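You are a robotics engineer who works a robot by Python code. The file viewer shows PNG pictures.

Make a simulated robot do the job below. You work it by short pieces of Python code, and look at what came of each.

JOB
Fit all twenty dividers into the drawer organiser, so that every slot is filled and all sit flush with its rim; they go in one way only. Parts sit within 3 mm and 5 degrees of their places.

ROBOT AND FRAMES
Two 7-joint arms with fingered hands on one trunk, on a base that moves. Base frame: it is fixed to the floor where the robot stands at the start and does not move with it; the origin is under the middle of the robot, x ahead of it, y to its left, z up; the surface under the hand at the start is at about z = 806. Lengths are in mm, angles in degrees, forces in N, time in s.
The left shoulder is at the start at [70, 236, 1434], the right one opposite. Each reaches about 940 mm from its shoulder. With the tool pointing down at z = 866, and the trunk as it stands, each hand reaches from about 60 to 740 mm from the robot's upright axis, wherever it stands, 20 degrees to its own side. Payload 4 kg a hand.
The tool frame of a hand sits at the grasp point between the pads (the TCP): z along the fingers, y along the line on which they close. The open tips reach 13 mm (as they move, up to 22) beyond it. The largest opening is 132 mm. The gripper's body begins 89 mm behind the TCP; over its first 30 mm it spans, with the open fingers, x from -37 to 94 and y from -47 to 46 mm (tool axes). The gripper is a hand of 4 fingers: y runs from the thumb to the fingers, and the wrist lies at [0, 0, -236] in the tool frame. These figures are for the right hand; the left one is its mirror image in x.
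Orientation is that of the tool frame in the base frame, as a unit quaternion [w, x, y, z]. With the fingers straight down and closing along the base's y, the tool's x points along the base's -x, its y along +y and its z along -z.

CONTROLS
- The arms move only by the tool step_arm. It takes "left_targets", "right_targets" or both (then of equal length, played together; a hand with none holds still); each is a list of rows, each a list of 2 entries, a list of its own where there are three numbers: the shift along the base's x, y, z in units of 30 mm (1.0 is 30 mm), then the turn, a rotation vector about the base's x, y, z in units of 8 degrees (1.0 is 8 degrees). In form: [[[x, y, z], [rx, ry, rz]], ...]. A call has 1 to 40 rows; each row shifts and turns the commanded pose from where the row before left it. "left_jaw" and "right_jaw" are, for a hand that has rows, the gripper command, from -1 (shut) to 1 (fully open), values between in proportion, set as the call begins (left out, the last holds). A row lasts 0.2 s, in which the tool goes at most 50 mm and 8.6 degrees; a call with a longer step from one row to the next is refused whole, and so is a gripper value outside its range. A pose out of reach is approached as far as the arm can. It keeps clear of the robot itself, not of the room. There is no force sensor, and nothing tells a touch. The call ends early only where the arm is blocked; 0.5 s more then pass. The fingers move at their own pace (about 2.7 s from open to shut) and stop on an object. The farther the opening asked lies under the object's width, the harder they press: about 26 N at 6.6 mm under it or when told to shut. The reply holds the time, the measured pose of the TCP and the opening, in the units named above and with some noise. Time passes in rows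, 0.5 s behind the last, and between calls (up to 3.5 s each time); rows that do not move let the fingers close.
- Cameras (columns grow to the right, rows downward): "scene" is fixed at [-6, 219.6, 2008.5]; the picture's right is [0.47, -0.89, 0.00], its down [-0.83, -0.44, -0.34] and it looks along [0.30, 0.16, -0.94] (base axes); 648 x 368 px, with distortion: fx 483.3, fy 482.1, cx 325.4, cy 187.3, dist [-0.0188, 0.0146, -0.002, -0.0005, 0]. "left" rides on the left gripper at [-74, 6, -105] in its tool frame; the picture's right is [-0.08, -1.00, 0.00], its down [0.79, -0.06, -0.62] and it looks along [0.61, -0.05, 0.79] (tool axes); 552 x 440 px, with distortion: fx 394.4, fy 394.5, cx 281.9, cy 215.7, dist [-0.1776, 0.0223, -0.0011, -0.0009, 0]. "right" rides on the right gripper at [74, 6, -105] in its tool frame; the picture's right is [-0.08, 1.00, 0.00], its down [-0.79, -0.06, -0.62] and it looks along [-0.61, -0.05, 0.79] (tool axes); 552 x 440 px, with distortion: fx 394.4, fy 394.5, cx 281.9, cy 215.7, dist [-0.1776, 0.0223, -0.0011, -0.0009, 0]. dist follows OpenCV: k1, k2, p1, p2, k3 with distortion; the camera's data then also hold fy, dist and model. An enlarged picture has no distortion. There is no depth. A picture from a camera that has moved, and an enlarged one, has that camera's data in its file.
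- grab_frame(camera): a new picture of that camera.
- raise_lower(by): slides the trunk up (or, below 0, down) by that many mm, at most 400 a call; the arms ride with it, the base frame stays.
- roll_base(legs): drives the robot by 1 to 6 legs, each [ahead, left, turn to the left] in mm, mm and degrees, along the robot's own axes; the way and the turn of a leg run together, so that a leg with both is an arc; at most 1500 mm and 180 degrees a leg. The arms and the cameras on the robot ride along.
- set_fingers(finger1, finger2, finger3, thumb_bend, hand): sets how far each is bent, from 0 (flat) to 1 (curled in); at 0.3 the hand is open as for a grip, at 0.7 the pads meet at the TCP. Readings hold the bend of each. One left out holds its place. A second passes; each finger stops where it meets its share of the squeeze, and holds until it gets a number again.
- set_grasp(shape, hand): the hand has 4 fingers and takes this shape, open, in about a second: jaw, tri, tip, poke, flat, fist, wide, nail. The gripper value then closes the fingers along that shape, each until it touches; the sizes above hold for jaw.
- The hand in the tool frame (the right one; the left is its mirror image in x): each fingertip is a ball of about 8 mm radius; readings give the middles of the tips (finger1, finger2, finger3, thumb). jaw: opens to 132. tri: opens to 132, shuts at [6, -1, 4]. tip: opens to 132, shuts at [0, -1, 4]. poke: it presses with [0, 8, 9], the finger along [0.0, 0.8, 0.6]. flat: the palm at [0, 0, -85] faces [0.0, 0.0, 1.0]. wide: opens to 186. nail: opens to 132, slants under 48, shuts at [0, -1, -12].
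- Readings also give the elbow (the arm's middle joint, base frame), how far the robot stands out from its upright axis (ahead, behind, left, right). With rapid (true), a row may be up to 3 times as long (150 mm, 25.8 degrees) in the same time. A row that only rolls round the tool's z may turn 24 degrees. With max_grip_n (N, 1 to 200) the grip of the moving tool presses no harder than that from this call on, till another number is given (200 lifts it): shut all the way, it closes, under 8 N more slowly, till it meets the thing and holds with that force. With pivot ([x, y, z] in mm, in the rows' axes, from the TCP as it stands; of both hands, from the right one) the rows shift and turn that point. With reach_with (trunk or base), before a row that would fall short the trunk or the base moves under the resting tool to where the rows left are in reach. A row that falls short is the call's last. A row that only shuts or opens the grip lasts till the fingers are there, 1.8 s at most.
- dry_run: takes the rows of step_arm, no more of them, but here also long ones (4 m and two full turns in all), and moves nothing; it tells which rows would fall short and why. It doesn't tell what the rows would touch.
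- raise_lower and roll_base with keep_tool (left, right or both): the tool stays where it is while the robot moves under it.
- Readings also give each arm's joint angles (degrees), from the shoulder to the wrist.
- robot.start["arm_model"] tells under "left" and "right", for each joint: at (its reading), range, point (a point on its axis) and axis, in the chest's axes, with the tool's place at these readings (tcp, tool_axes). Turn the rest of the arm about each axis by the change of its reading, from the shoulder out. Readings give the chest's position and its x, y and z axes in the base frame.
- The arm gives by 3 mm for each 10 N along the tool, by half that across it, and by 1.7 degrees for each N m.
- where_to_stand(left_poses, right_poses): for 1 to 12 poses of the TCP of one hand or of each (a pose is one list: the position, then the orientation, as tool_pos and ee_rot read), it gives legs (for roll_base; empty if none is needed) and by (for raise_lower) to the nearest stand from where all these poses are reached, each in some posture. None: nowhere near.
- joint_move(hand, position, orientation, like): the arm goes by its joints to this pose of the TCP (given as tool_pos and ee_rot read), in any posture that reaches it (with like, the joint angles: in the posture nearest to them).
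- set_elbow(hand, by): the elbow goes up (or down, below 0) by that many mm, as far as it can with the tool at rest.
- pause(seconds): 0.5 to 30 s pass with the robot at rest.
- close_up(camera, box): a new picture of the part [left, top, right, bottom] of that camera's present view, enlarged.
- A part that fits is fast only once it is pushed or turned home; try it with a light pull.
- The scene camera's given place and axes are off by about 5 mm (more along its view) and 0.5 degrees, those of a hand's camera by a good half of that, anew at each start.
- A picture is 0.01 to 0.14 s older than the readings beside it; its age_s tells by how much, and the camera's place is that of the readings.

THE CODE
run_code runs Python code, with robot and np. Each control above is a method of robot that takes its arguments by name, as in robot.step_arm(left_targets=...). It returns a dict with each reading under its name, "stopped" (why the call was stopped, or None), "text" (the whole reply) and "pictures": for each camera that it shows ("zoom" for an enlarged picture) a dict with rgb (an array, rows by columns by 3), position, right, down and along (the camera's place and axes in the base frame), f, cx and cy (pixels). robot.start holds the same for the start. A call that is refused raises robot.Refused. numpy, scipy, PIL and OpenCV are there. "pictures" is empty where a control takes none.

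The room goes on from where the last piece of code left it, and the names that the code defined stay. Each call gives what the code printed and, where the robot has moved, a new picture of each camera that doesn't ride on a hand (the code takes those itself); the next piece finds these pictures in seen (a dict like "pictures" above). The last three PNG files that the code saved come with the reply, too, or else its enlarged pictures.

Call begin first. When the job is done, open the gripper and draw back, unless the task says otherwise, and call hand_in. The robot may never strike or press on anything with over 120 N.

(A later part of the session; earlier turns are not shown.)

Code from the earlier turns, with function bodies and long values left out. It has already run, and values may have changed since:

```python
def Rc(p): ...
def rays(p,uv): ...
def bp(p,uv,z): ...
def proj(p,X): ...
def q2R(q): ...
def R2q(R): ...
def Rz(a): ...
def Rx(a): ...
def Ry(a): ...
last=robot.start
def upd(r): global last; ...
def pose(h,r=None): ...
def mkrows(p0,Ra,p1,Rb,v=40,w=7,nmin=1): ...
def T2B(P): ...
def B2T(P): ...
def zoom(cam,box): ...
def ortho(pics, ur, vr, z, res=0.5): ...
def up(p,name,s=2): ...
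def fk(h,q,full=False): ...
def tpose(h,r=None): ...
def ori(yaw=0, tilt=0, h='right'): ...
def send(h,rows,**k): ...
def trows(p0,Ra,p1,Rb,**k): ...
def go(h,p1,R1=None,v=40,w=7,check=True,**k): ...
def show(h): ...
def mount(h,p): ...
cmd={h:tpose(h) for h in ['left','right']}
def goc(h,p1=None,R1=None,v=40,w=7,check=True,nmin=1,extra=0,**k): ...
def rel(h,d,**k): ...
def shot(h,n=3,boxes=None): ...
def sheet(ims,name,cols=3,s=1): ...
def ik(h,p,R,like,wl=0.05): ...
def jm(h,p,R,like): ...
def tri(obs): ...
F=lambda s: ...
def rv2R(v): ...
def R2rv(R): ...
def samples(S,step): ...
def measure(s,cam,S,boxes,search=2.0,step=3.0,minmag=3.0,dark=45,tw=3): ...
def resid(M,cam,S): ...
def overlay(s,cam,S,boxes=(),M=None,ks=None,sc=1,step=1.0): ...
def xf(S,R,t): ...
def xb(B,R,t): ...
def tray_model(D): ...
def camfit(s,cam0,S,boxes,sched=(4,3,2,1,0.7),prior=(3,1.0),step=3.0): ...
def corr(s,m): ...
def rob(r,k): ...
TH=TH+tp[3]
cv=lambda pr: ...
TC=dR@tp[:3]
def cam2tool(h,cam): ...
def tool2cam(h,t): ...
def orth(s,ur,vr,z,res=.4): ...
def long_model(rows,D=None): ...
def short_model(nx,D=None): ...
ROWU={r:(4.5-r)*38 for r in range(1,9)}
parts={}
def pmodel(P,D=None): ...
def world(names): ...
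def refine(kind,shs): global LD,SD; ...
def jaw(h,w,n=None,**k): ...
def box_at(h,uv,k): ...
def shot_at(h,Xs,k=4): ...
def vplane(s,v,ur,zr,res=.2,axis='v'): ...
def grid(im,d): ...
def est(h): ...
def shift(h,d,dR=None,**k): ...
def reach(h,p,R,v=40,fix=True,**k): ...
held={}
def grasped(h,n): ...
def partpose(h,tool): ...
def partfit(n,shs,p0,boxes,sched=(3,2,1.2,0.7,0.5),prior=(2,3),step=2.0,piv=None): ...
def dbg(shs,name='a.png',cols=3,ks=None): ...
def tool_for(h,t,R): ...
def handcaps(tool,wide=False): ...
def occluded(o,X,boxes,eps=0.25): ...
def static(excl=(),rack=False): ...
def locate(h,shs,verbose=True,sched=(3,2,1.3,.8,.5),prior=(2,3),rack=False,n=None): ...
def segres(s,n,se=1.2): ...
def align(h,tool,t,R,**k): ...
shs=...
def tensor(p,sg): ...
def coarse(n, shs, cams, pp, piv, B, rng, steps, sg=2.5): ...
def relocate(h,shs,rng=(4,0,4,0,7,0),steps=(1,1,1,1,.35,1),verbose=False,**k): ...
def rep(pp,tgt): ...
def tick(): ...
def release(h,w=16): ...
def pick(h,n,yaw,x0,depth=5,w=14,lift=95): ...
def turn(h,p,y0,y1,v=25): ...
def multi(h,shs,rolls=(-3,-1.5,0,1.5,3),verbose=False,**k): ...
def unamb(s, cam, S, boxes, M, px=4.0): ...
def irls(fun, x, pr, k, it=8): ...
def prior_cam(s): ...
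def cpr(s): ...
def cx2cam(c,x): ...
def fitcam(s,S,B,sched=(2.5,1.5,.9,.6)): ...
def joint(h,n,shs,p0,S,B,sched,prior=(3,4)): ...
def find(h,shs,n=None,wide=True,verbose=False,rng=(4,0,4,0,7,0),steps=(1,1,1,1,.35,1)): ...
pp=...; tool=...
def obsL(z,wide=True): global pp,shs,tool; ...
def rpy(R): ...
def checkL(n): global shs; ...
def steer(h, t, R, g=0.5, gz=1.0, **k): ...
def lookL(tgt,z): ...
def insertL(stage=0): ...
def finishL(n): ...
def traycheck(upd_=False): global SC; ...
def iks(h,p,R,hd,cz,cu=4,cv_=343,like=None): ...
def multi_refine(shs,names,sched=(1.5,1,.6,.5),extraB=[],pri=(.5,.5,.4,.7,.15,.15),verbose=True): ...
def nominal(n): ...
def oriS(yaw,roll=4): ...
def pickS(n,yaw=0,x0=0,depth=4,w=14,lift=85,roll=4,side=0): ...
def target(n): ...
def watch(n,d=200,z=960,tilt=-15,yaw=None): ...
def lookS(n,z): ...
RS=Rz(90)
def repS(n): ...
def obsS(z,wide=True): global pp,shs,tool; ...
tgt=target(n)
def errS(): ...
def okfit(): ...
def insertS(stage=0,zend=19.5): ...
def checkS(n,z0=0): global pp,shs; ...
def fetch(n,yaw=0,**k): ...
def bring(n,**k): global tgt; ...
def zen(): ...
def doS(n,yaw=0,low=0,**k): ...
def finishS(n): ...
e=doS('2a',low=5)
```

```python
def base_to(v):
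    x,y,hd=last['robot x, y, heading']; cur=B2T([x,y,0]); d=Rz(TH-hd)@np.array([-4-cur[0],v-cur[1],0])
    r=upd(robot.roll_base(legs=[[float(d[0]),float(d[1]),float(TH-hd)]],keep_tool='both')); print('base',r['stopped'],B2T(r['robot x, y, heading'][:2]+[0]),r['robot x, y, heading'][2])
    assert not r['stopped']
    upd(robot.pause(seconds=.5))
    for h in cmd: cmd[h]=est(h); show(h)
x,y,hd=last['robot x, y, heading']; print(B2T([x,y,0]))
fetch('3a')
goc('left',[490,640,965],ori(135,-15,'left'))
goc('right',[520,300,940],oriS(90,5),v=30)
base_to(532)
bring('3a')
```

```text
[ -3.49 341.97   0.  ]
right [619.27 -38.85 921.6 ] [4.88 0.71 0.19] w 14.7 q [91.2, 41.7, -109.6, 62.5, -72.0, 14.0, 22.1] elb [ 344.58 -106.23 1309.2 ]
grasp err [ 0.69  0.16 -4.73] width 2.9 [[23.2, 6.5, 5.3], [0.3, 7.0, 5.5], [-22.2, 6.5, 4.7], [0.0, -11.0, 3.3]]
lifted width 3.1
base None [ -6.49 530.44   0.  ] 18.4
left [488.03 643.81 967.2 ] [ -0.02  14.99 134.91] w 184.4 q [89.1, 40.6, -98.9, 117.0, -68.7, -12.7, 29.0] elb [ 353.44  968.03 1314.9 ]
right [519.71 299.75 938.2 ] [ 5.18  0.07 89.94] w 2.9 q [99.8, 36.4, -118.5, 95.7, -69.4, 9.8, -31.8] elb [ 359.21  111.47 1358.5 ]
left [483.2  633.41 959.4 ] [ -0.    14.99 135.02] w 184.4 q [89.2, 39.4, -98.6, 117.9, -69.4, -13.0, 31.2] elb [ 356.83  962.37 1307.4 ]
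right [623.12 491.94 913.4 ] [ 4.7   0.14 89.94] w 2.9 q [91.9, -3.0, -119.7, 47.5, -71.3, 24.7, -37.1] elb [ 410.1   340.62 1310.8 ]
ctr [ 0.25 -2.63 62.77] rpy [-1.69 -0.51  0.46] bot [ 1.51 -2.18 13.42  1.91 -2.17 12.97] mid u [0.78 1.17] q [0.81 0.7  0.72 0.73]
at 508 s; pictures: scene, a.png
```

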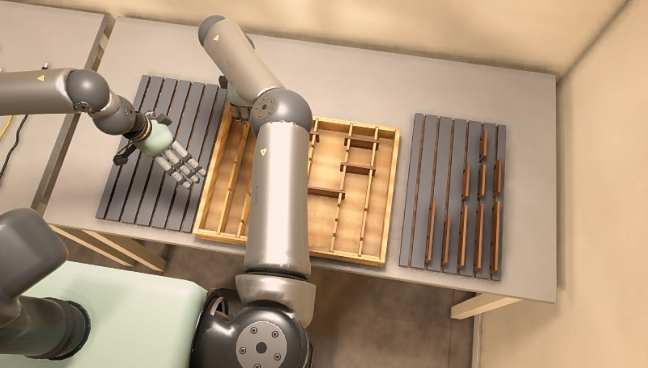

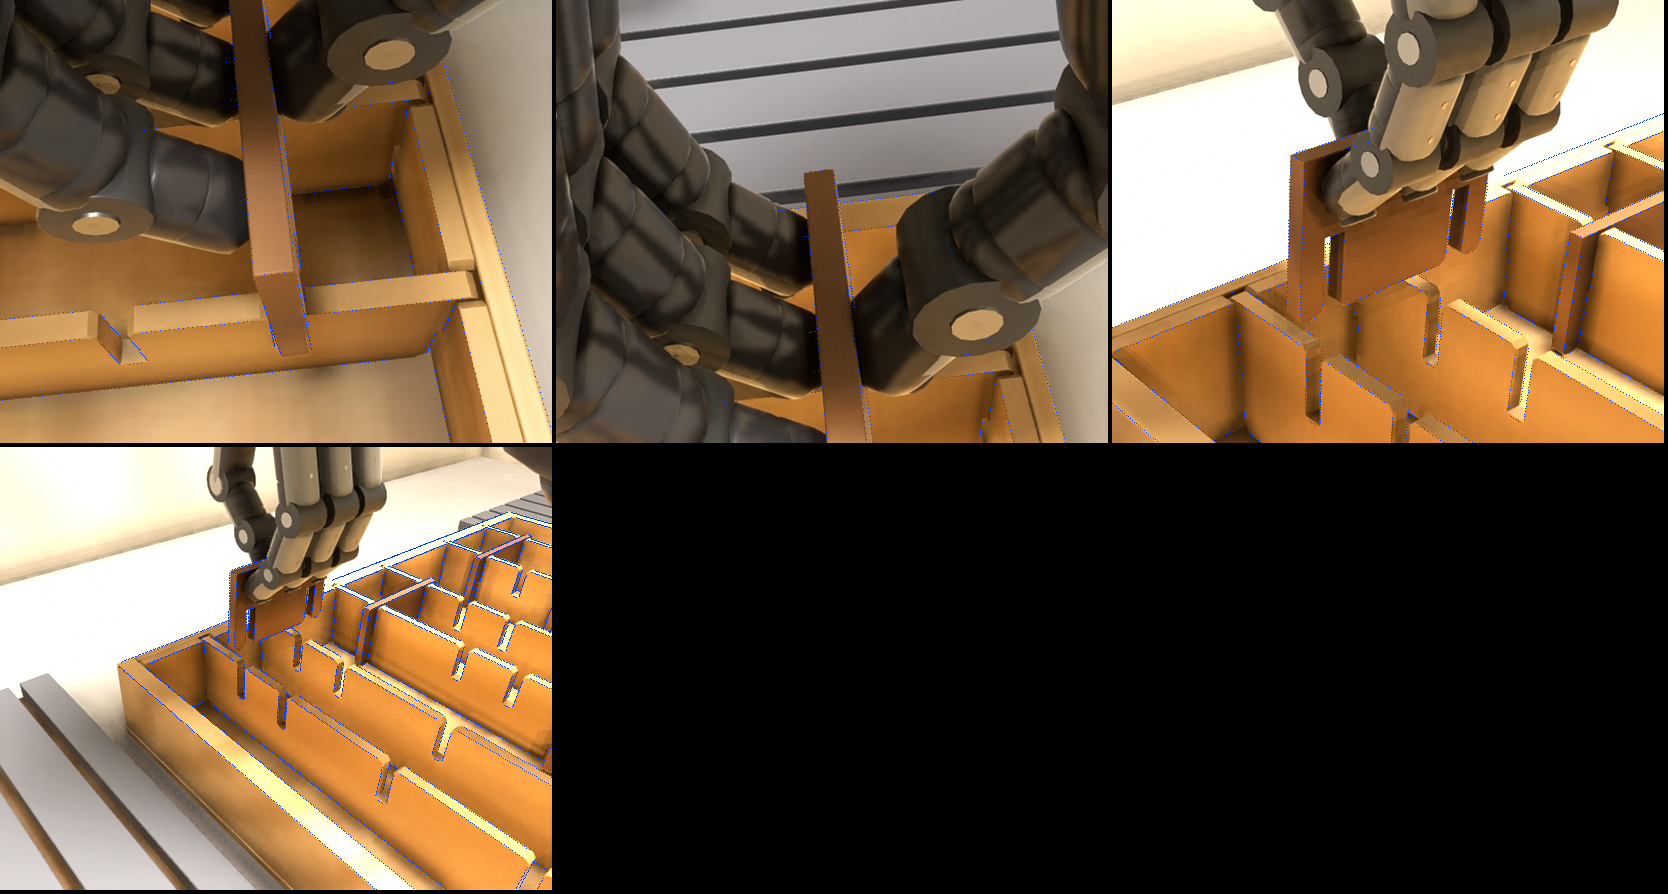

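```python
insertS(zend=zen()); e=finishS('3a'); dbg(shs[1:],'b.png',cols=2)
assert e.max()<1
goc('right',[520,300,940],oriS(90,5),v=40); base_to(342)
fetch('5a')
goc('right',[520,300,940],oriS(90,5),v=30); base_to(532)
bring('5a')
```

```text
ctr [ 0.67 -0.57 53.84] rpy [ 0.33 -0.58 -0.48] bot [ 0.6  -0.07  4.5   0.18 -0.07  3.99] mid u [0.74 0.32] q [0.72 0.79 0.7  0.78]
ctr [-0.28  1.61 43.29] rpy [0.03 0.16 0.11] bot [-0.35  1.47 -6.38 -0.25  1.47 -6.24] mid u [-0.34 -0.24] q [0.83 0.77 0.75 0.8 ]
ctr [-1.08 -0.69 28.47] rpy [0.65 0.06 0.12] bot [ -1.69  -0.74 -21.15  -1.59  -0.74 -21.1 ] mid u [-1.41 -1.3 ] q [0.85 0.9  0.62 0.87]
Traceback (most recent call last):
  File "code68", line 2, in <module>
    insertS(zend=zen()); e=finishS('3a'); dbg(shs[1:],'b.png',cols=2)
    ~~~~~~~^^^^^^^^^^^^
  File "code62", line 20, in insertS
    steer(h,tgt+[0,0,28.5],RS,.6); a,b,m=obsS(28); okfit()
                                                   ~~~~~^^
  File "code62", line 5, in okfit
    def okfit(): assert locate.q[1][3]>.55 and locate.q[1][1]>.65 and locate.q[0][1]>.55,'weak fit'
                        ^^^^^^^^^^^^^^^^^^^^^^^^^^^^^^^^^^^^^^^^^^^^^^^^^^^^^^^^^^^^^^^^
AssertionError: weak fit
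at 512 s; pictures: scene, 1824_zoom.png, 1826_zoom.png, 1827_zoom.png
```

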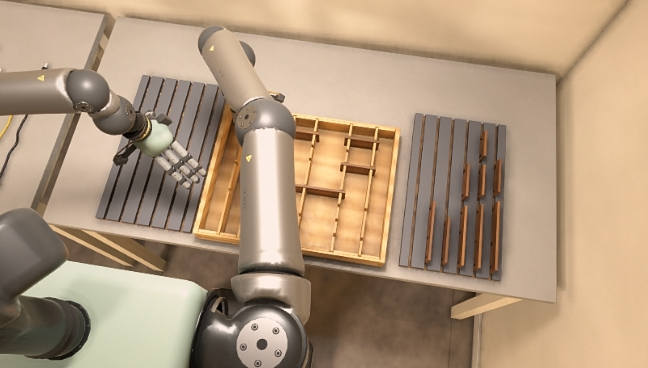

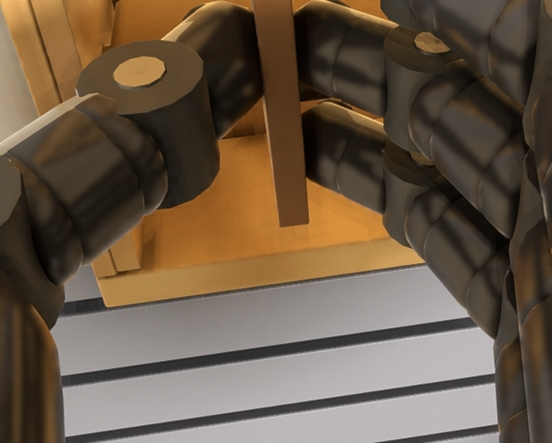

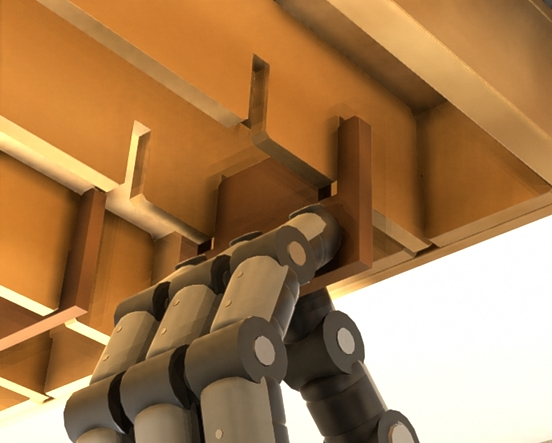

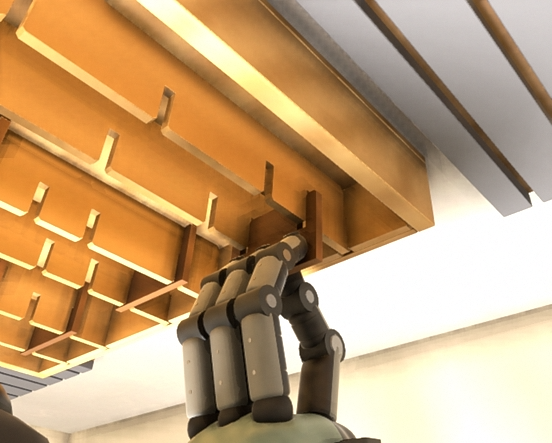

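```python
def relong(ks):
    n=held['right']['n']; P=parts[n]; P['t'],P['R']=pp[0].copy(),pp[1].copy()
    multi_refine(shs,['L%d'%k for k in ks],sched=(1.5,1,.6),extraB=handcaps(tool),pri=(.4,.3,.05,.4,.02,.06))
relong([1,2,3]); tgt=target('3a')
pp,tool=find('right',shs,wide=False); repS('3a'); dbg(shs,cols=2)
```

```text
L1 [-0.63 -0.58  0.19] [0.36 0.02 0.02] sd [0.08 0.08 0.04]
L2 [-0.6  -0.3   0.17] [ 0.26  0.02 -0.1 ] sd [0.07 0.09 0.04]
L3 [-0.56  0.17  0.17] [ 0.04  0.   -0.05] sd [0.11 0.14 0.05]
right 265 0.88
left 1231 0.68
ctr [-1.03 -0.49 28.49] rpy [ 0.59 -0.12  0.  ] bot [ -1.54  -0.39 -21.06  -1.54  -0.39 -21.16] mid u [-1.28 -1.28] q [0.88 0.88 0.73 0.87]
at 512 s; pictures: a.png
```

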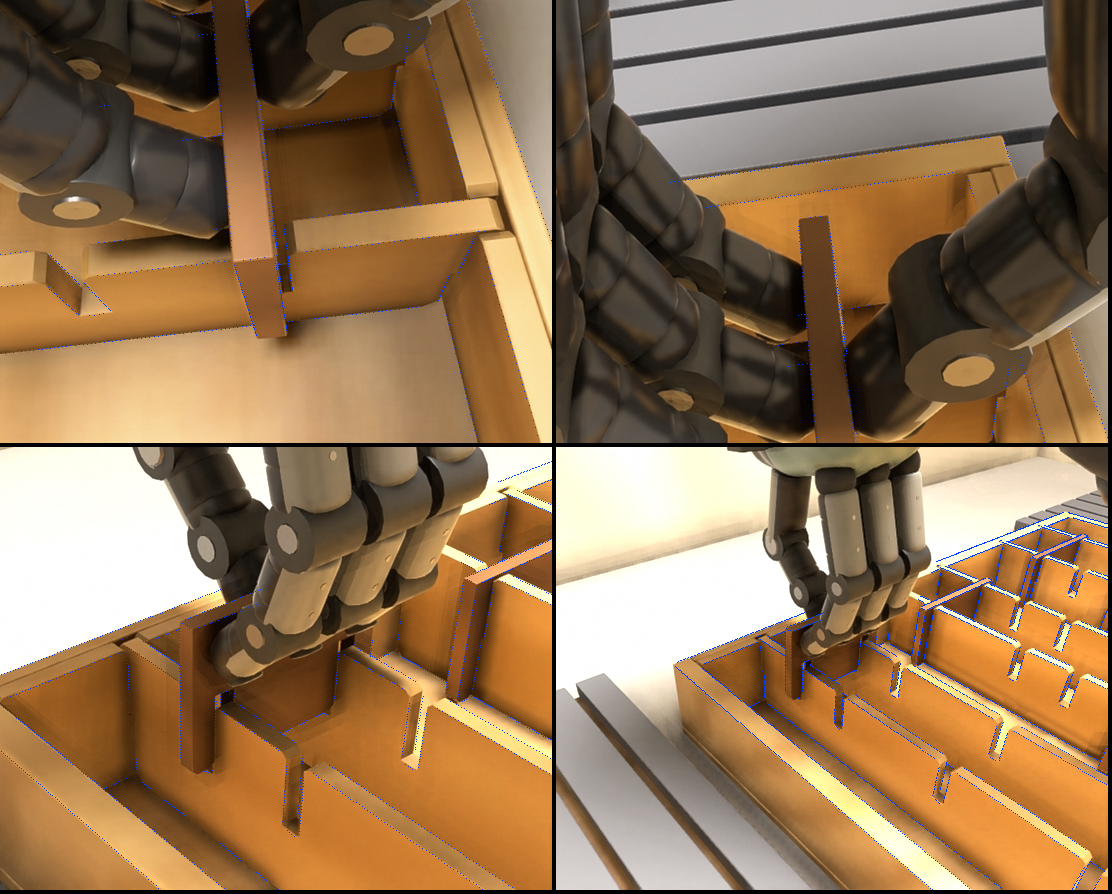

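```python
def okfit(): assert locate.q[1][3]>.55 and locate.q[1][1]>.5 and locate.q[0][1]>.5,'weak fit'
tgt=target('3a')+[0.1,.2,0]
insertS(2,zend=zen()); e=finishS('3a'); dbg(shs[1:],'b.png',cols=2)
assert e.max()<1
goc('right',[520,300,940],oriS(90,5),v=40); base_to(342)
fetch('5a')
goc('right',[520,300,940],oriS(90,5),v=30); base_to(532)
bring('5a')
```

```text
ctr [-0.62 -0.71 28.42] rpy [ 0.16 -0.05 -0.54] bot [ -0.53  -0.67 -21.16  -1.    -0.66 -21.2 ] mid u [-0.46 -0.93] q [0.89 0.9  0.7  0.85]
ctr [ 0.11 -0.48 29.46] rpy [ 0.09  0.03 -0.01] bot [  0.04  -0.51 -20.15   0.03  -0.51 -20.13] mid u [0.08 0.07] q [0.85 0.86 0.73 0.76]
ctr [ 0.61  0.31 20.71] rpy [ 0.1  -0.12 -0.11] bot [  0.58   0.42 -28.84   0.48   0.42 -28.95] mid u [0.62 0.53] q [0.86 0.9  0.68 0.7 ]
ctr [0.23 0.24 0.42] rpy [ 0.1  -0.18 -0.26] bot [  0.25   0.4  -49.1    0.03   0.4  -49.26] mid u [0.3  0.08] q [0.64 0.53 0.68 0.87]
3a top ends over rim [0.73 0.51]
L1 [-0.34 -0.13  0.19] [0.15 0.03 0.04] sd [0.09 0.07 0.04]
L2 [-0.34  0.13  0.15] [-0.01  0.02 -0.05] sd [0.08 0.09 0.04]
right 218 0.73
left 1728 0.73
base None [ -1.63 345.98   0.  ] 18.5
left [481.74 641.06 958.  ] [  0.01  15.   135.14] w 184.4 q [89.2, 68.6, -98.3, 118.1, -67.1, -5.6, 2.9] elb [ 223.25  891.81 1307.6 ]
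right [519.92 305.79 938.8 ] [ 4.8   0.21 89.94] w 14.9 q [97.1, 12.0, -111.5, 86.8, -71.8, 12.5, -15.4] elb [ 410.63   65.5  1344.3 ]
right [ 666.35 -116.26  924.1 ] [ 5.11 -0.02  0.04] w 14.9 q [88.8, 26.6, -131.2, 23.2, -68.6, 42.1, 4.5] elb [ 389.42  -21.77 1287.2 ]
grasp err [-1.17  0.31 -3.98] width 3.9 [[22.6, 6.3, 5.4], [-0.2, 7.0, 4.9], [-22.7, 7.0, 5.1], [0.1, -11.0, 3.6]]
lifted width 3.9
base None [ -3.42 530.15   0.  ] 18.2
left [482.5  637.01 958.6 ] [  0.03  14.88 135.03] w 184.4 q [85.6, 40.4, -95.2, 117.7, -71.3, -14.7, 29.6] elb [ 350.38  962.94 1293.8 ]
right [520.47 296.34 939.8 ] [ 5.34  0.04 89.94] w 2.5 q [98.3, 37.4, -115.0, 95.2, -72.4, 9.0, -33.0] elb [ 358.62  102.08 1351.4 ]
left [444.53 632.46 959.6 ] [  0.03  14.88 135.03] w 184.4 q [88.0, 40.9, -98.2, 125.4, -71.1, -16.2, 36.8] elb [ 347.25  966.51 1303.1 ]
right [584.86 490.65 914.1 ] [ 4.77  0.05 90.03] w 3.0 q [93.5, 3.7, -116.4, 64.2, -69.7, 18.3, -28.0] elb [ 416.49  297.08 1325.2 ]
ctr [-0.54 -3.13 62.93] rpy [-1.35  0.64 -0.03] bot [ 0.64 -3.68 13.07  0.61 -3.68 13.63] mid u [0.05 0.03] q [0.87 0.71 0.77 0.73]
at 550 s; pictures: scene, b.png, a.png
```

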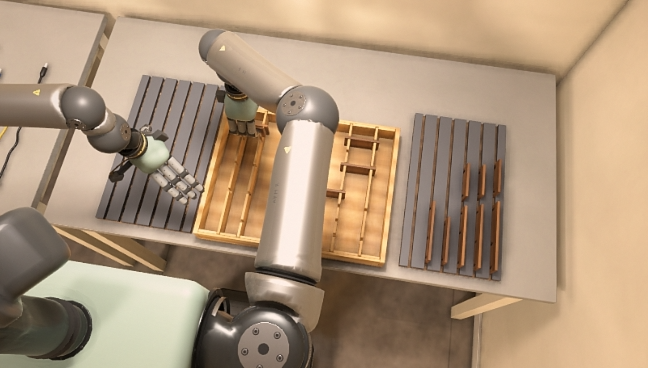

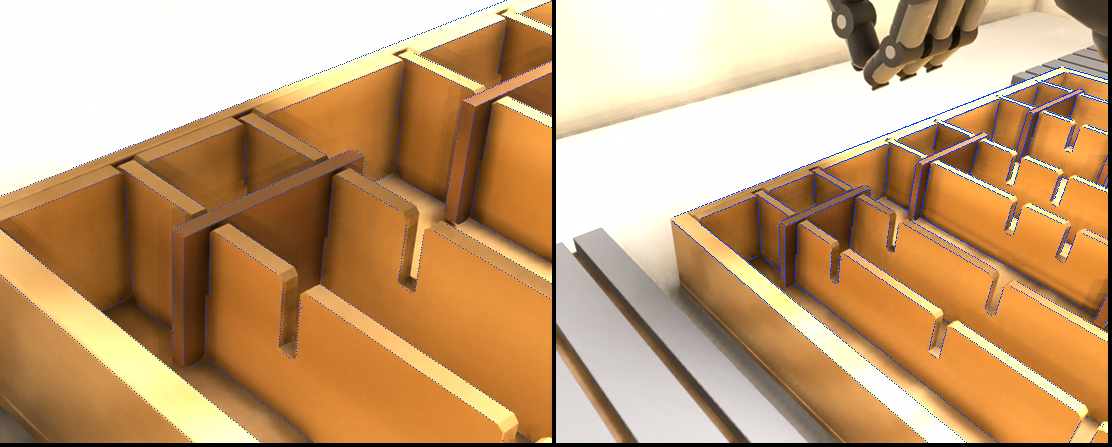

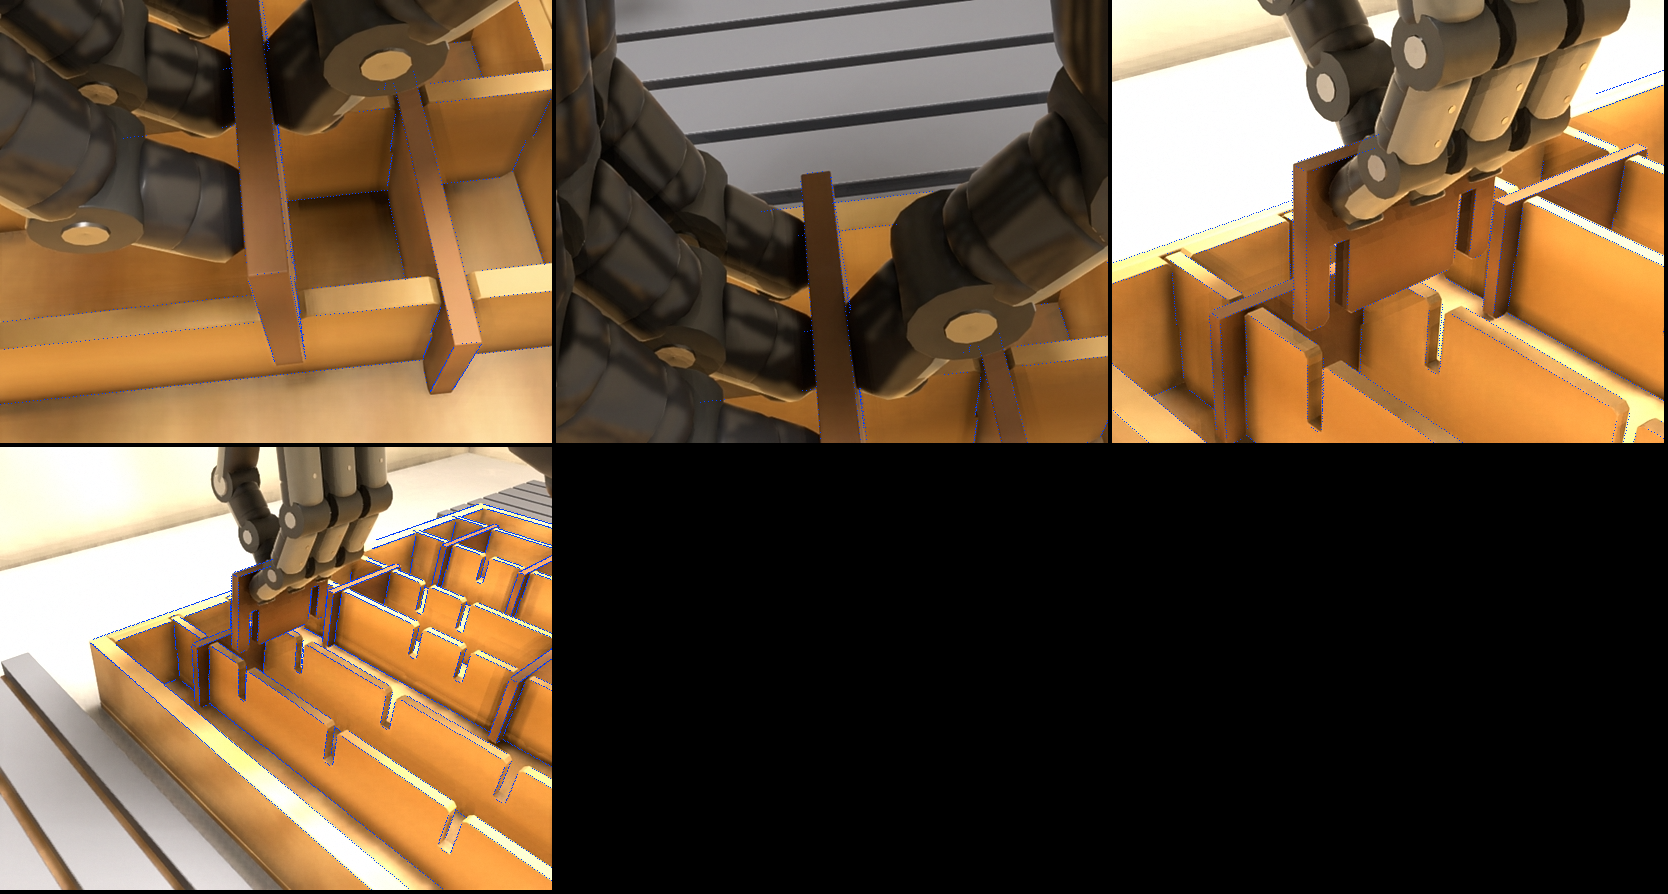

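```python
insertS(zend=zen()); e=finishS('5a'); dbg(shs[1:],'c.png',cols=2)
assert e.max()<1.2
goc('right',[520,300,940],oriS(90,5),v=40); base_to(342)
e=doS('4a',low=5)
```

```text
ctr [ 0.5   0.14 54.83] rpy [ 0.16 -0.16  0.15] bot [0.29 0.27 5.3  0.42 0.27 5.17] mid u [0.36 0.49] q [0.83 0.76 0.78 0.79]
ctr [ 0.27 -0.19 41.85] rpy [ 0.08 -0.16  0.03] bot [ 0.19 -0.05 -7.68  0.21 -0.05 -7.82] mid u [0.22 0.25] q [0.85 0.72 0.8  0.81]
ctr [-0.2  -0.72 28.71] rpy [-0.02 -0.02 -0.  ] bot [ -0.18  -0.7  -20.88  -0.18  -0.7  -20.89] mid u [-0.19 -0.19] q [0.86 0.72 0.76 0.78]
ctr [ 0.84 -0.23 19.94] rpy [ 0.48 -0.65 -0.42] bot [  0.61   0.34 -29.37   0.25   0.35 -29.94] mid u [0.82 0.46] q [0.85 0.82 0.75 0.75]
ctr [0.16 0.23 0.2 ] rpy [-0.02 -0.11  0.09] bot [  0.13   0.33 -49.35   0.21   0.33 -49.45] mid u [0.13 0.21] q [0.69 0.67 0.75 0.92]
5a top ends over rim [0.47 0.33]
L1 [ 0.03 -0.02  0.21] [0.08 0.02 0.03] sd [0.07 0.06 0.04]
L2 [-0.29  0.25  0.17] [-0.01  0.01 -0.04] sd [0.06 0.07 0.04]
right 301 0.81
left 2083 0.75
base None [ -2.42 342.66   0.  ] 18.9
left [444.18 637.42 959.9 ] [  0.06  14.99 135.51] w 184.4 q [85.6, 72.3, -97.8, 124.2, -65.6, -9.4, 4.1] elb [ 197.79  899.86 1316.3 ]
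right [519.86 304.65 942.8 ] [ 5.   -0.09 90.34] w 15.0 q [93.8, 12.2, -109.5, 85.0, -73.0, 9.8, -17.1] elb [ 413.01   62.5  1341.1 ]
right [555.17 -76.03 924.4 ] [ 4.96 -0.22 -0.08] w 15.0 q [95.2, 56.6, -112.8, 80.4, -69.9, 10.3, 24.9] elb [ 287.26 -164.53 1322.6 ]
grasp err [ 0.36 -0.43 -5.87] width 3.9 [[23.0, 7.8, 5.2], [-0.4, 7.1, 5.4], [-22.9, 8.4, 4.6], [-0.1, -10.8, 3.3]]
lifted width 3.9
left [577.1  344.32 961.3 ] [ 0.   15.12 44.89] w 184.4 q [94.7, 5.8, -110.1, 62.8, -70.8, 27.6, -76.3] elb [ 414.08  584.3  1332.4 ]
right [435.03 206.4  913.  ] [ 4.76 -0.52 89.91] w 3.8 q [95.5, 31.6, -113.2, 112.2, -69.9, 1.3, -10.4] elb [ 376.98  -48.72 1329.3 ]
ctr [ 0.93  0.11 63.19] rpy [-1.64 -0.42 -0.01] bot [ 2.36  0.47 13.85  2.35  0.47 13.36] mid u [1.65 1.63] q [0.85 0.74 0.84 0.86]
ctr [ 0.62  0.61 54.18] rpy [-0.04 -0.41 -0.04] bot [0.68 0.96 4.83 0.63 0.96 4.34] mid u [0.67 0.62] q [0.79 0.72 0.83 0.85]
ctr [-0.55  0.8  54.46] rpy [0.44 0.17 0.01] bot [-0.93  0.66  4.76 -0.92  0.66  4.96] mid u [-0.74 -0.73] q [0.79 0.74 0.82 0.85]
ctr [-0.34 -0.93 53.34] rpy [0.08 0.07 0.03] bot [-0.43 -0.99  3.7  -0.39 -0.99  3.78] mid u [-0.39 -0.36] q [0.81 0.73 0.83 0.85]
ctr [-0.21 -0.45 53.54] rpy [0.23 0.11 0.22] bot [-0.54 -0.54  3.88 -0.28 -0.54  4.  ] mid u [-0.44 -0.18] q [0.8  0.69 0.84 0.84]
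ctr [-0.62  0.65 43.18] rpy [0.09 0.27 0.24] bot [-0.83  0.41 -6.58 -0.55  0.41 -6.26] mid u [-0.79 -0.52] q [0.81 0.74 0.87 0.88]
ctr [ 0.36 -0.24 28.18] rpy [0.1  0.32 0.21] bot [  0.14  -0.51 -21.61   0.4   -0.51 -21.23] mid u [0.19 0.44] q [0.81 0.74 0.85 0.84]
ctr [ 0.26  0.33 20.04] rpy [-0.2   0.07  0.31] bot [  0.25   0.27 -29.6    0.62   0.27 -29.52] mid u [0.16 0.53] q [0.83 0.76 0.86 0.83]
ctr [0.43 0.28 0.28] rpy [ 0.2   0.15 -0.19] bot [  0.37   0.15 -49.41   0.15   0.15 -49.23] mid u [0.46 0.23] q [0.68 0.78 0.87 0.86]
4a top ends over rim [0.36 0.61]
L5 [ 0.3  -0.2   0.12] [-0.03 -0.   -0.06] sd [0.06 0.05 0.04]
L6 [ 0.51 -0.    0.19] [-0.03 -0.01 -0.06] sd [0.09 0.07 0.04]
right 263 0.8
left 1971 0.77
at 593 s; pictures: scene, c.png, a.png, b.png
```

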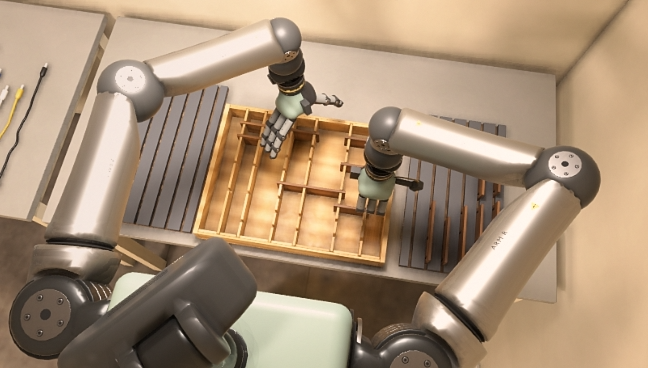

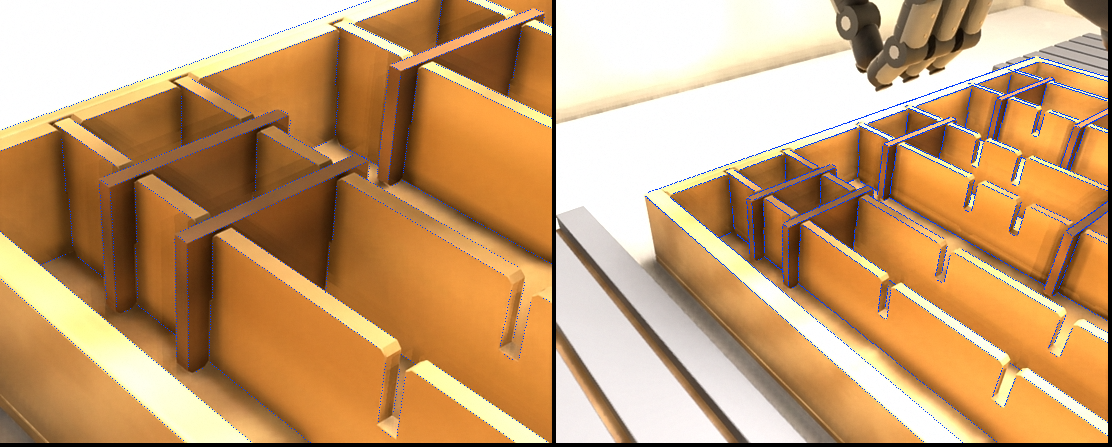

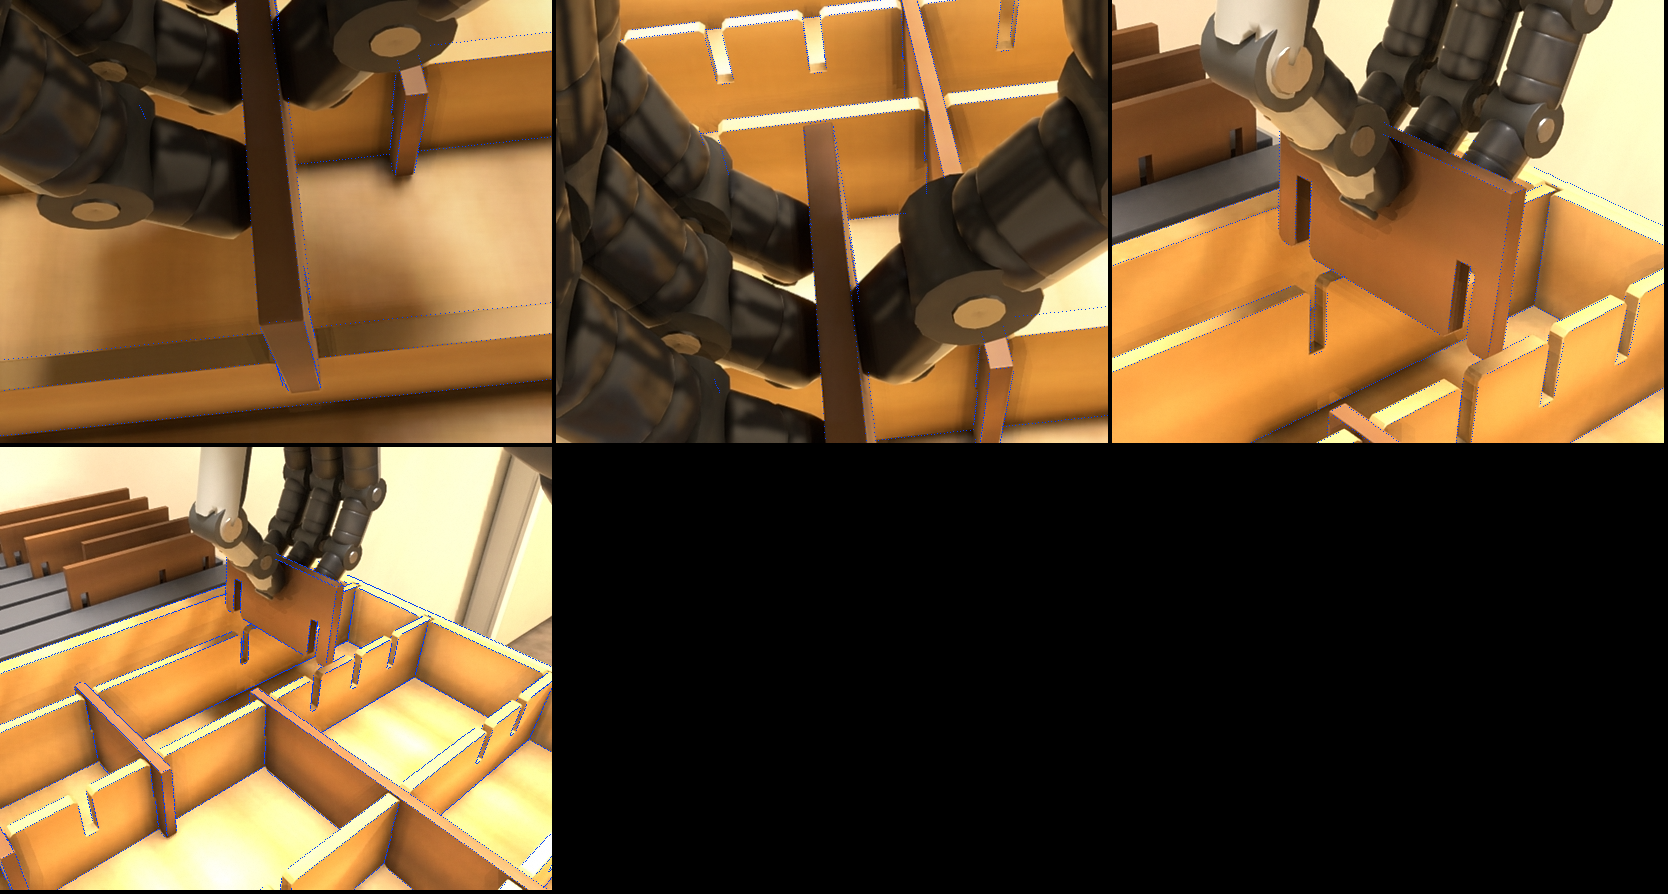

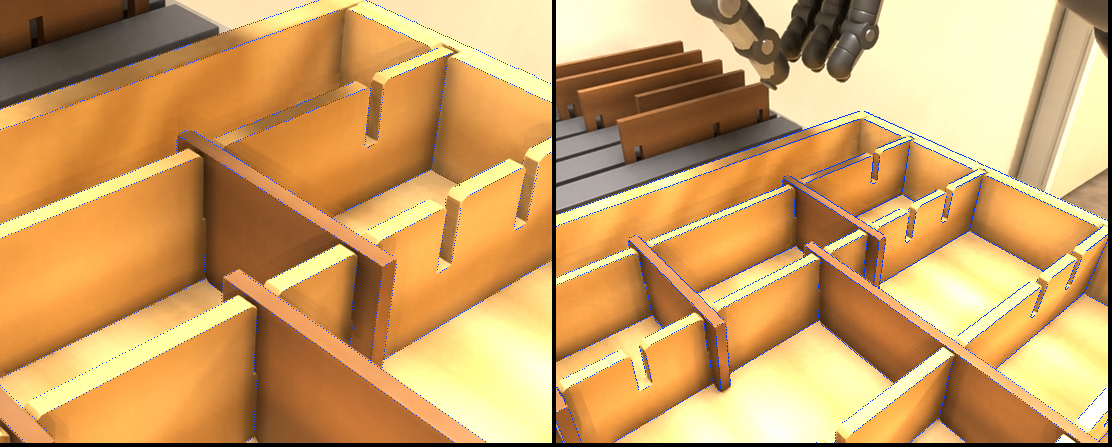

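```python
e=doS('5b'); dbg(shs[1:],'c.png',cols=2)
assert e.max()<1.2
e=doS('6a',low=5)
```

```text
right [ 562.09 -115.42  924.7 ] [ 4.94 -0.34  0.14] w 13.5 q [95.5, 57.2, -113.7, 74.7, -70.1, 12.2, 18.7] elb [ 285.75 -167.19 1319.5 ]
grasp err [ 0.31  0.51 -3.89] width 1.8 [[22.7, 8.4, 4.4], [0.1, 8.3, 5.0], [-22.4, 8.9, 4.6], [0.3, -9.0, 3.4]]
lifted width 1.8
left [408.49 501.23 959.4 ] [ -0.07  14.86 135.13] w 184.4 q [85.2, 52.4, -95.7, 134.3, -72.7, -17.4, 33.5] elb [ 300.2   832.93 1290.6 ]
right [548.31 362.01 914.2 ] [ 5.09  0.01 89.62] w 1.9 q [95.3, -0.4, -116.2, 70.0, -68.4, 18.4, -17.8] elb [ 416.77  137.54 1327.7 ]
ctr [-0.67  0.57 62.64] rpy [-1.48 -0.49  0.16] bot [ 0.52  1.   13.32  0.7   1.   12.8 ] mid u [-0.12  0.05] q [0.88 0.73 0.83 0.88]
ctr [-0.13  0.12 54.69] rpy [-0.02  0.27  0.24] bot [-0.24 -0.11  4.95  0.01 -0.11  5.23] mid u [-0.25 -0.  ] q [0.88 0.76 0.85 0.84]
ctr [ 0.7  -0.36 42.35] rpy [0.31 0.37 0.17] bot [ 0.34 -0.68 -7.44  0.52 -0.68 -7.06] mid u [0.48 0.66] q [0.89 0.75 0.84 0.8 ]
ctr [ 0.24 -0.58 28.43] rpy [0.31 0.03 0.23] bot [ -0.15  -0.61 -21.19   0.09  -0.61 -21.15] mid u [-0.01  0.22] q [0.86 0.75 0.85 0.8 ]
ctr [ 0.68 -0.13 18.71] rpy [-0.03 -0.19 -0.37] bot [  0.9    0.03 -30.79   0.51   0.03 -30.99] mid u [0.89 0.49] q [0.87 0.87 0.8  0.73]
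ctr [ 0.3  -0.15  0.15] rpy [ 0.04  0.01 -0.28] bot [  0.41  -0.16 -49.45   0.12  -0.16 -49.44] mid u [0.43 0.14] q [0.71 0.69 0.79 0.89]
5b top ends over rim [0.35 0.36]
L3 [-0.19  0.13  0.18] [ 0.05 -0.   -0.01] sd [0.07 0.05 0.04]
L4 [-0.48  0.19  0.19] [-0.08 -0.01  0.  ] sd [0.05 0.06 0.04]
right 276 0.83
left 2460 0.69
right [ 578.94 -152.54  925.  ] [ 5.13  0.1  -0.06] w 14.5 q [92.9, 53.3, -114.2, 60.9, -70.5, 16.9, 9.9] elb [ 300.73 -152.56 1322.4 ]
grasp err [ 1.43  0.57 -4.48] width 2.4 [[22.5, 7.9, 5.3], [0.0, 7.7, 5.6], [-22.8, 6.9, 5.5], [0.3, -8.9, 3.1]]
lifted width 2.4
left [501.71 344.51 959.1 ] [ 0.11 14.96 45.41] w 184.4 q [94.0, 15.4, -104.8, 86.6, -69.6, 17.8, -62.5] elb [ 407.84  642.23 1329.6 ]
right [358.69 207.54 913.4 ] [ 4.52 -0.   90.25] w 2.8 q [95.8, 32.6, -115.2, 126.7, -69.1, -4.6, 1.5] elb [ 375.69  -55.14 1331.7 ]
ctr [ 0.44  0.27 63.16] rpy [-1.73  0.18 -0.23] bot [ 2.08  0.11 13.48  1.81  0.11 13.69] mid u [1.32 1.05] q [0.71 0.74 0.88 0.88]
ctr [ 0.22  0.53 54.55] rpy [-0.11 -0.06 -0.21] bot [0.45 0.58 4.99 0.19 0.58 4.92] mid u [0.4  0.14] q [0.69 0.75 0.87 0.89]
ctr [-1.32  0.36 42.74] rpy [0.15 0.13 0.16] bot [-1.54  0.25 -6.93 -1.36  0.25 -6.78] mid u [-1.48 -1.29] q [0.72 0.77 0.89 0.84]
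ctr [ 0.55  1.13 28.71] rpy [ 0.31 -0.09  0.17] bot [  0.18   1.2  -20.84   0.38   1.2  -20.94] mid u [0.32 0.52] q [0.77 0.82 0.9  0.81]
ctr [-0.52  0.18 27.96] rpy [-0.21 -0.26  0.12] bot [ -0.4    0.41 -21.49  -0.26   0.41 -21.8 ] mid u [-0.5  -0.35] q [0.77 0.76 0.89 0.75]
ctr [ 0.79  0.45 21.49] rpy [0.49 0.05 0.04] bot [  0.35   0.41 -28.14   0.39   0.41 -28.08] mid u [0.56 0.61] q [0.81 0.87 0.87 0.7 ]
ctr [ 0.25 -0.12  0.19] rpy [ 0.44  0.09 -0.13] bot [ -0.06  -0.2  -49.46  -0.21  -0.2  -49.36] mid u [ 0.14 -0.01] q [0.71 0.63 0.87 0.93]
6a top ends over rim [0.32 0.46]
L5 [ 0.74 -0.09  0.14] [-0.03  0.   -0.04] sd [0.07 0.07 0.04]
L6 [0.67 0.02 0.18] [ 0.01 -0.01 -0.05] sd [0.09 0.08 0.04]
right 265 0.82
left 1625 0.79
at 650 s; pictures: scene, c.png, a.png, b.png
```

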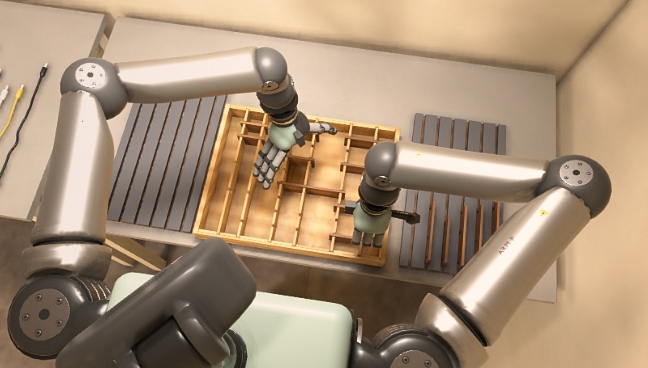

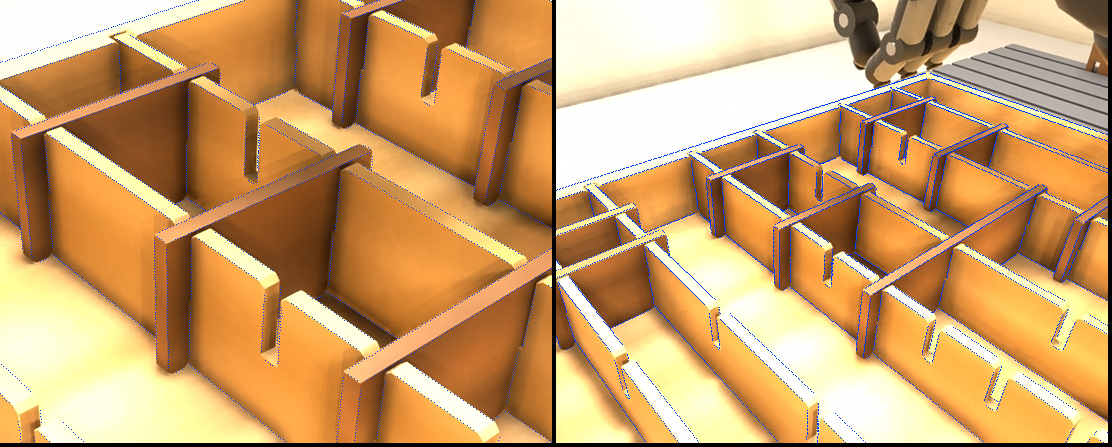

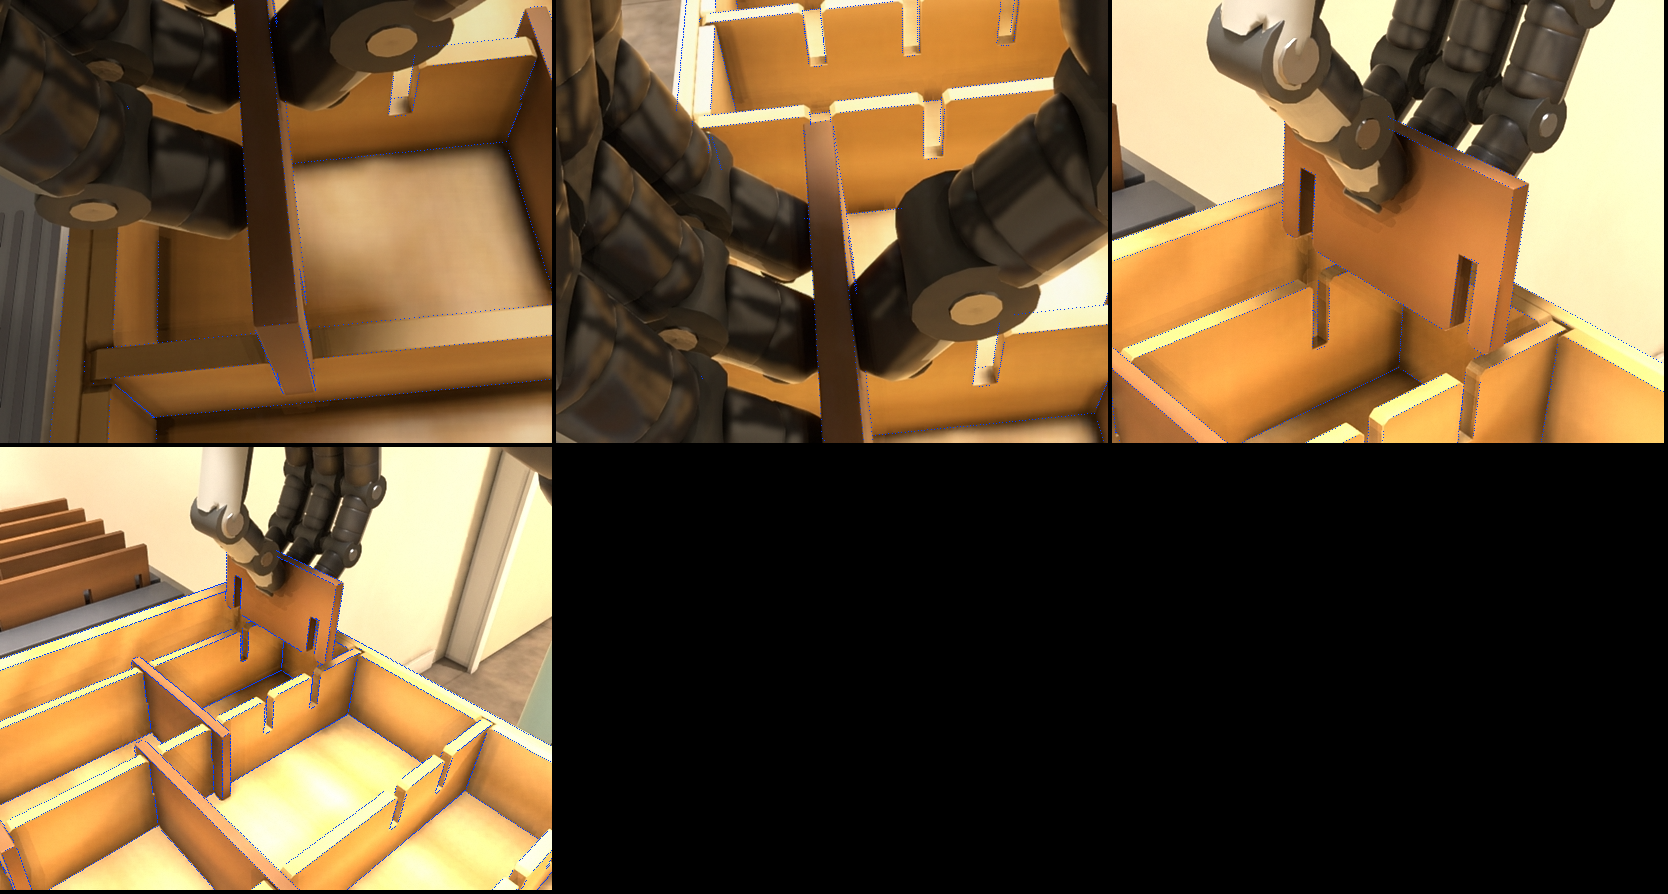

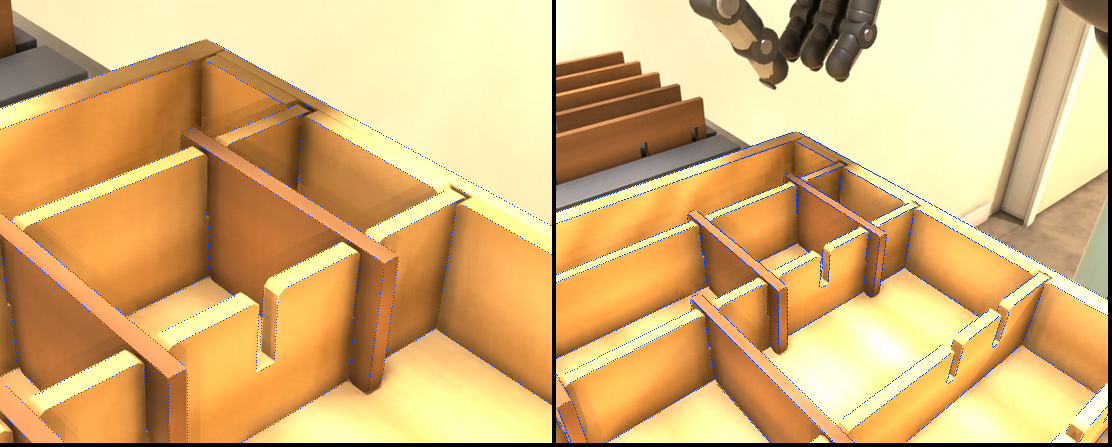

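```python
def target(n):
    global RS
    P=parts[n]; u=[];v=[]
    for k,x in zip(P['slots'],P['nx']):
        L=parts['L%d'%k]; c=L['t']+L['R']@[ROWU[P['row']],0,-20]; u.append(c[0]); v.append(c[1]-x)
    nx=np.array(P['nx']); u=np.array(u); sl=(u[0]-u[-1])/(nx[0]-nx[-1]); r=u-sl*nx; RS=Rz(90-np.degrees(sl))
    print('notch u',u-TC[0]-ROWU[P['row']],'yaw',-np.degrees(sl))
    return np.array([(r.max()+r.min())/2,np.mean(v),TC[2]+.2])
def errs(n):
    t,R=pp; nx=parts[n]['nx']
    return rpy(RS.T@R),np.array([t+R@[x,0,-49.6]-tgt-RS@[x,0,0] for x in (nx[0],nx[-1])]),np.array([t+R@[x,0,-24.6]-tgt-RS@[x,0,0] for x in (nx[0],nx[-1])])
def errS(): return errs(held['right']['n'])
def repS(n):
    a,b,m=errs(n)
    print('ctr',pp[0]-tgt,'rpy',a,'bot',b.ravel(),'mid u',m[:,0],'q',np.round([q[1::2] for q in locate.q],2).ravel())
    return a,b,m
fetch('6b',180); bring('6b')
```

```text
right [ 421.52 -151.52  922.  ] [  4.39  -0.13 179.93] w 14.5 q [110.1, 77.0, -129.0, 105.6, -72.2, -5.0, -152.6] elb [ 173.66 -226.66 1333.4 ]
grasp err [-0.42 -1.34 -3.83] width 2.0 [[23.0, 7.2, 5.4], [0.6, 8.0, 5.6], [-23.1, 7.6, 5.5], [-0.6, -9.5, 3.0]]
lifted width 2.0
notch u [-0.19 -0.48  0.74] yaw 0.3496290567035065
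notch u [-0.19 -0.48  0.74] yaw 0.3496290567035065
left [537.7 455.  958.5] [ 0.11 14.96 45.41] w 184.4 q [96.7, 26.1, -109.3, 84.5, -70.5, 22.0, -75.8] elb [ 389.1   703.47 1337.7 ]
right [397.09 313.85 914.9 ] [ 5.01 -0.5  90.33] w 2.0 q [94.4, 14.7, -112.3, 110.3, -67.7, 1.5, 4.2] elb [ 413.27   47.76 1335.5 ]
ctr [ 0.1  -0.77 62.75] rpy [-1.98  0.05 -0.3 ] bot [ 2.21 -0.81 13.12  1.41 -0.81 13.25] mid u [1.35 0.55] q [0.85 0.89 0.82 0.9 ]
at 666 s; pictures: scene, a.png
```

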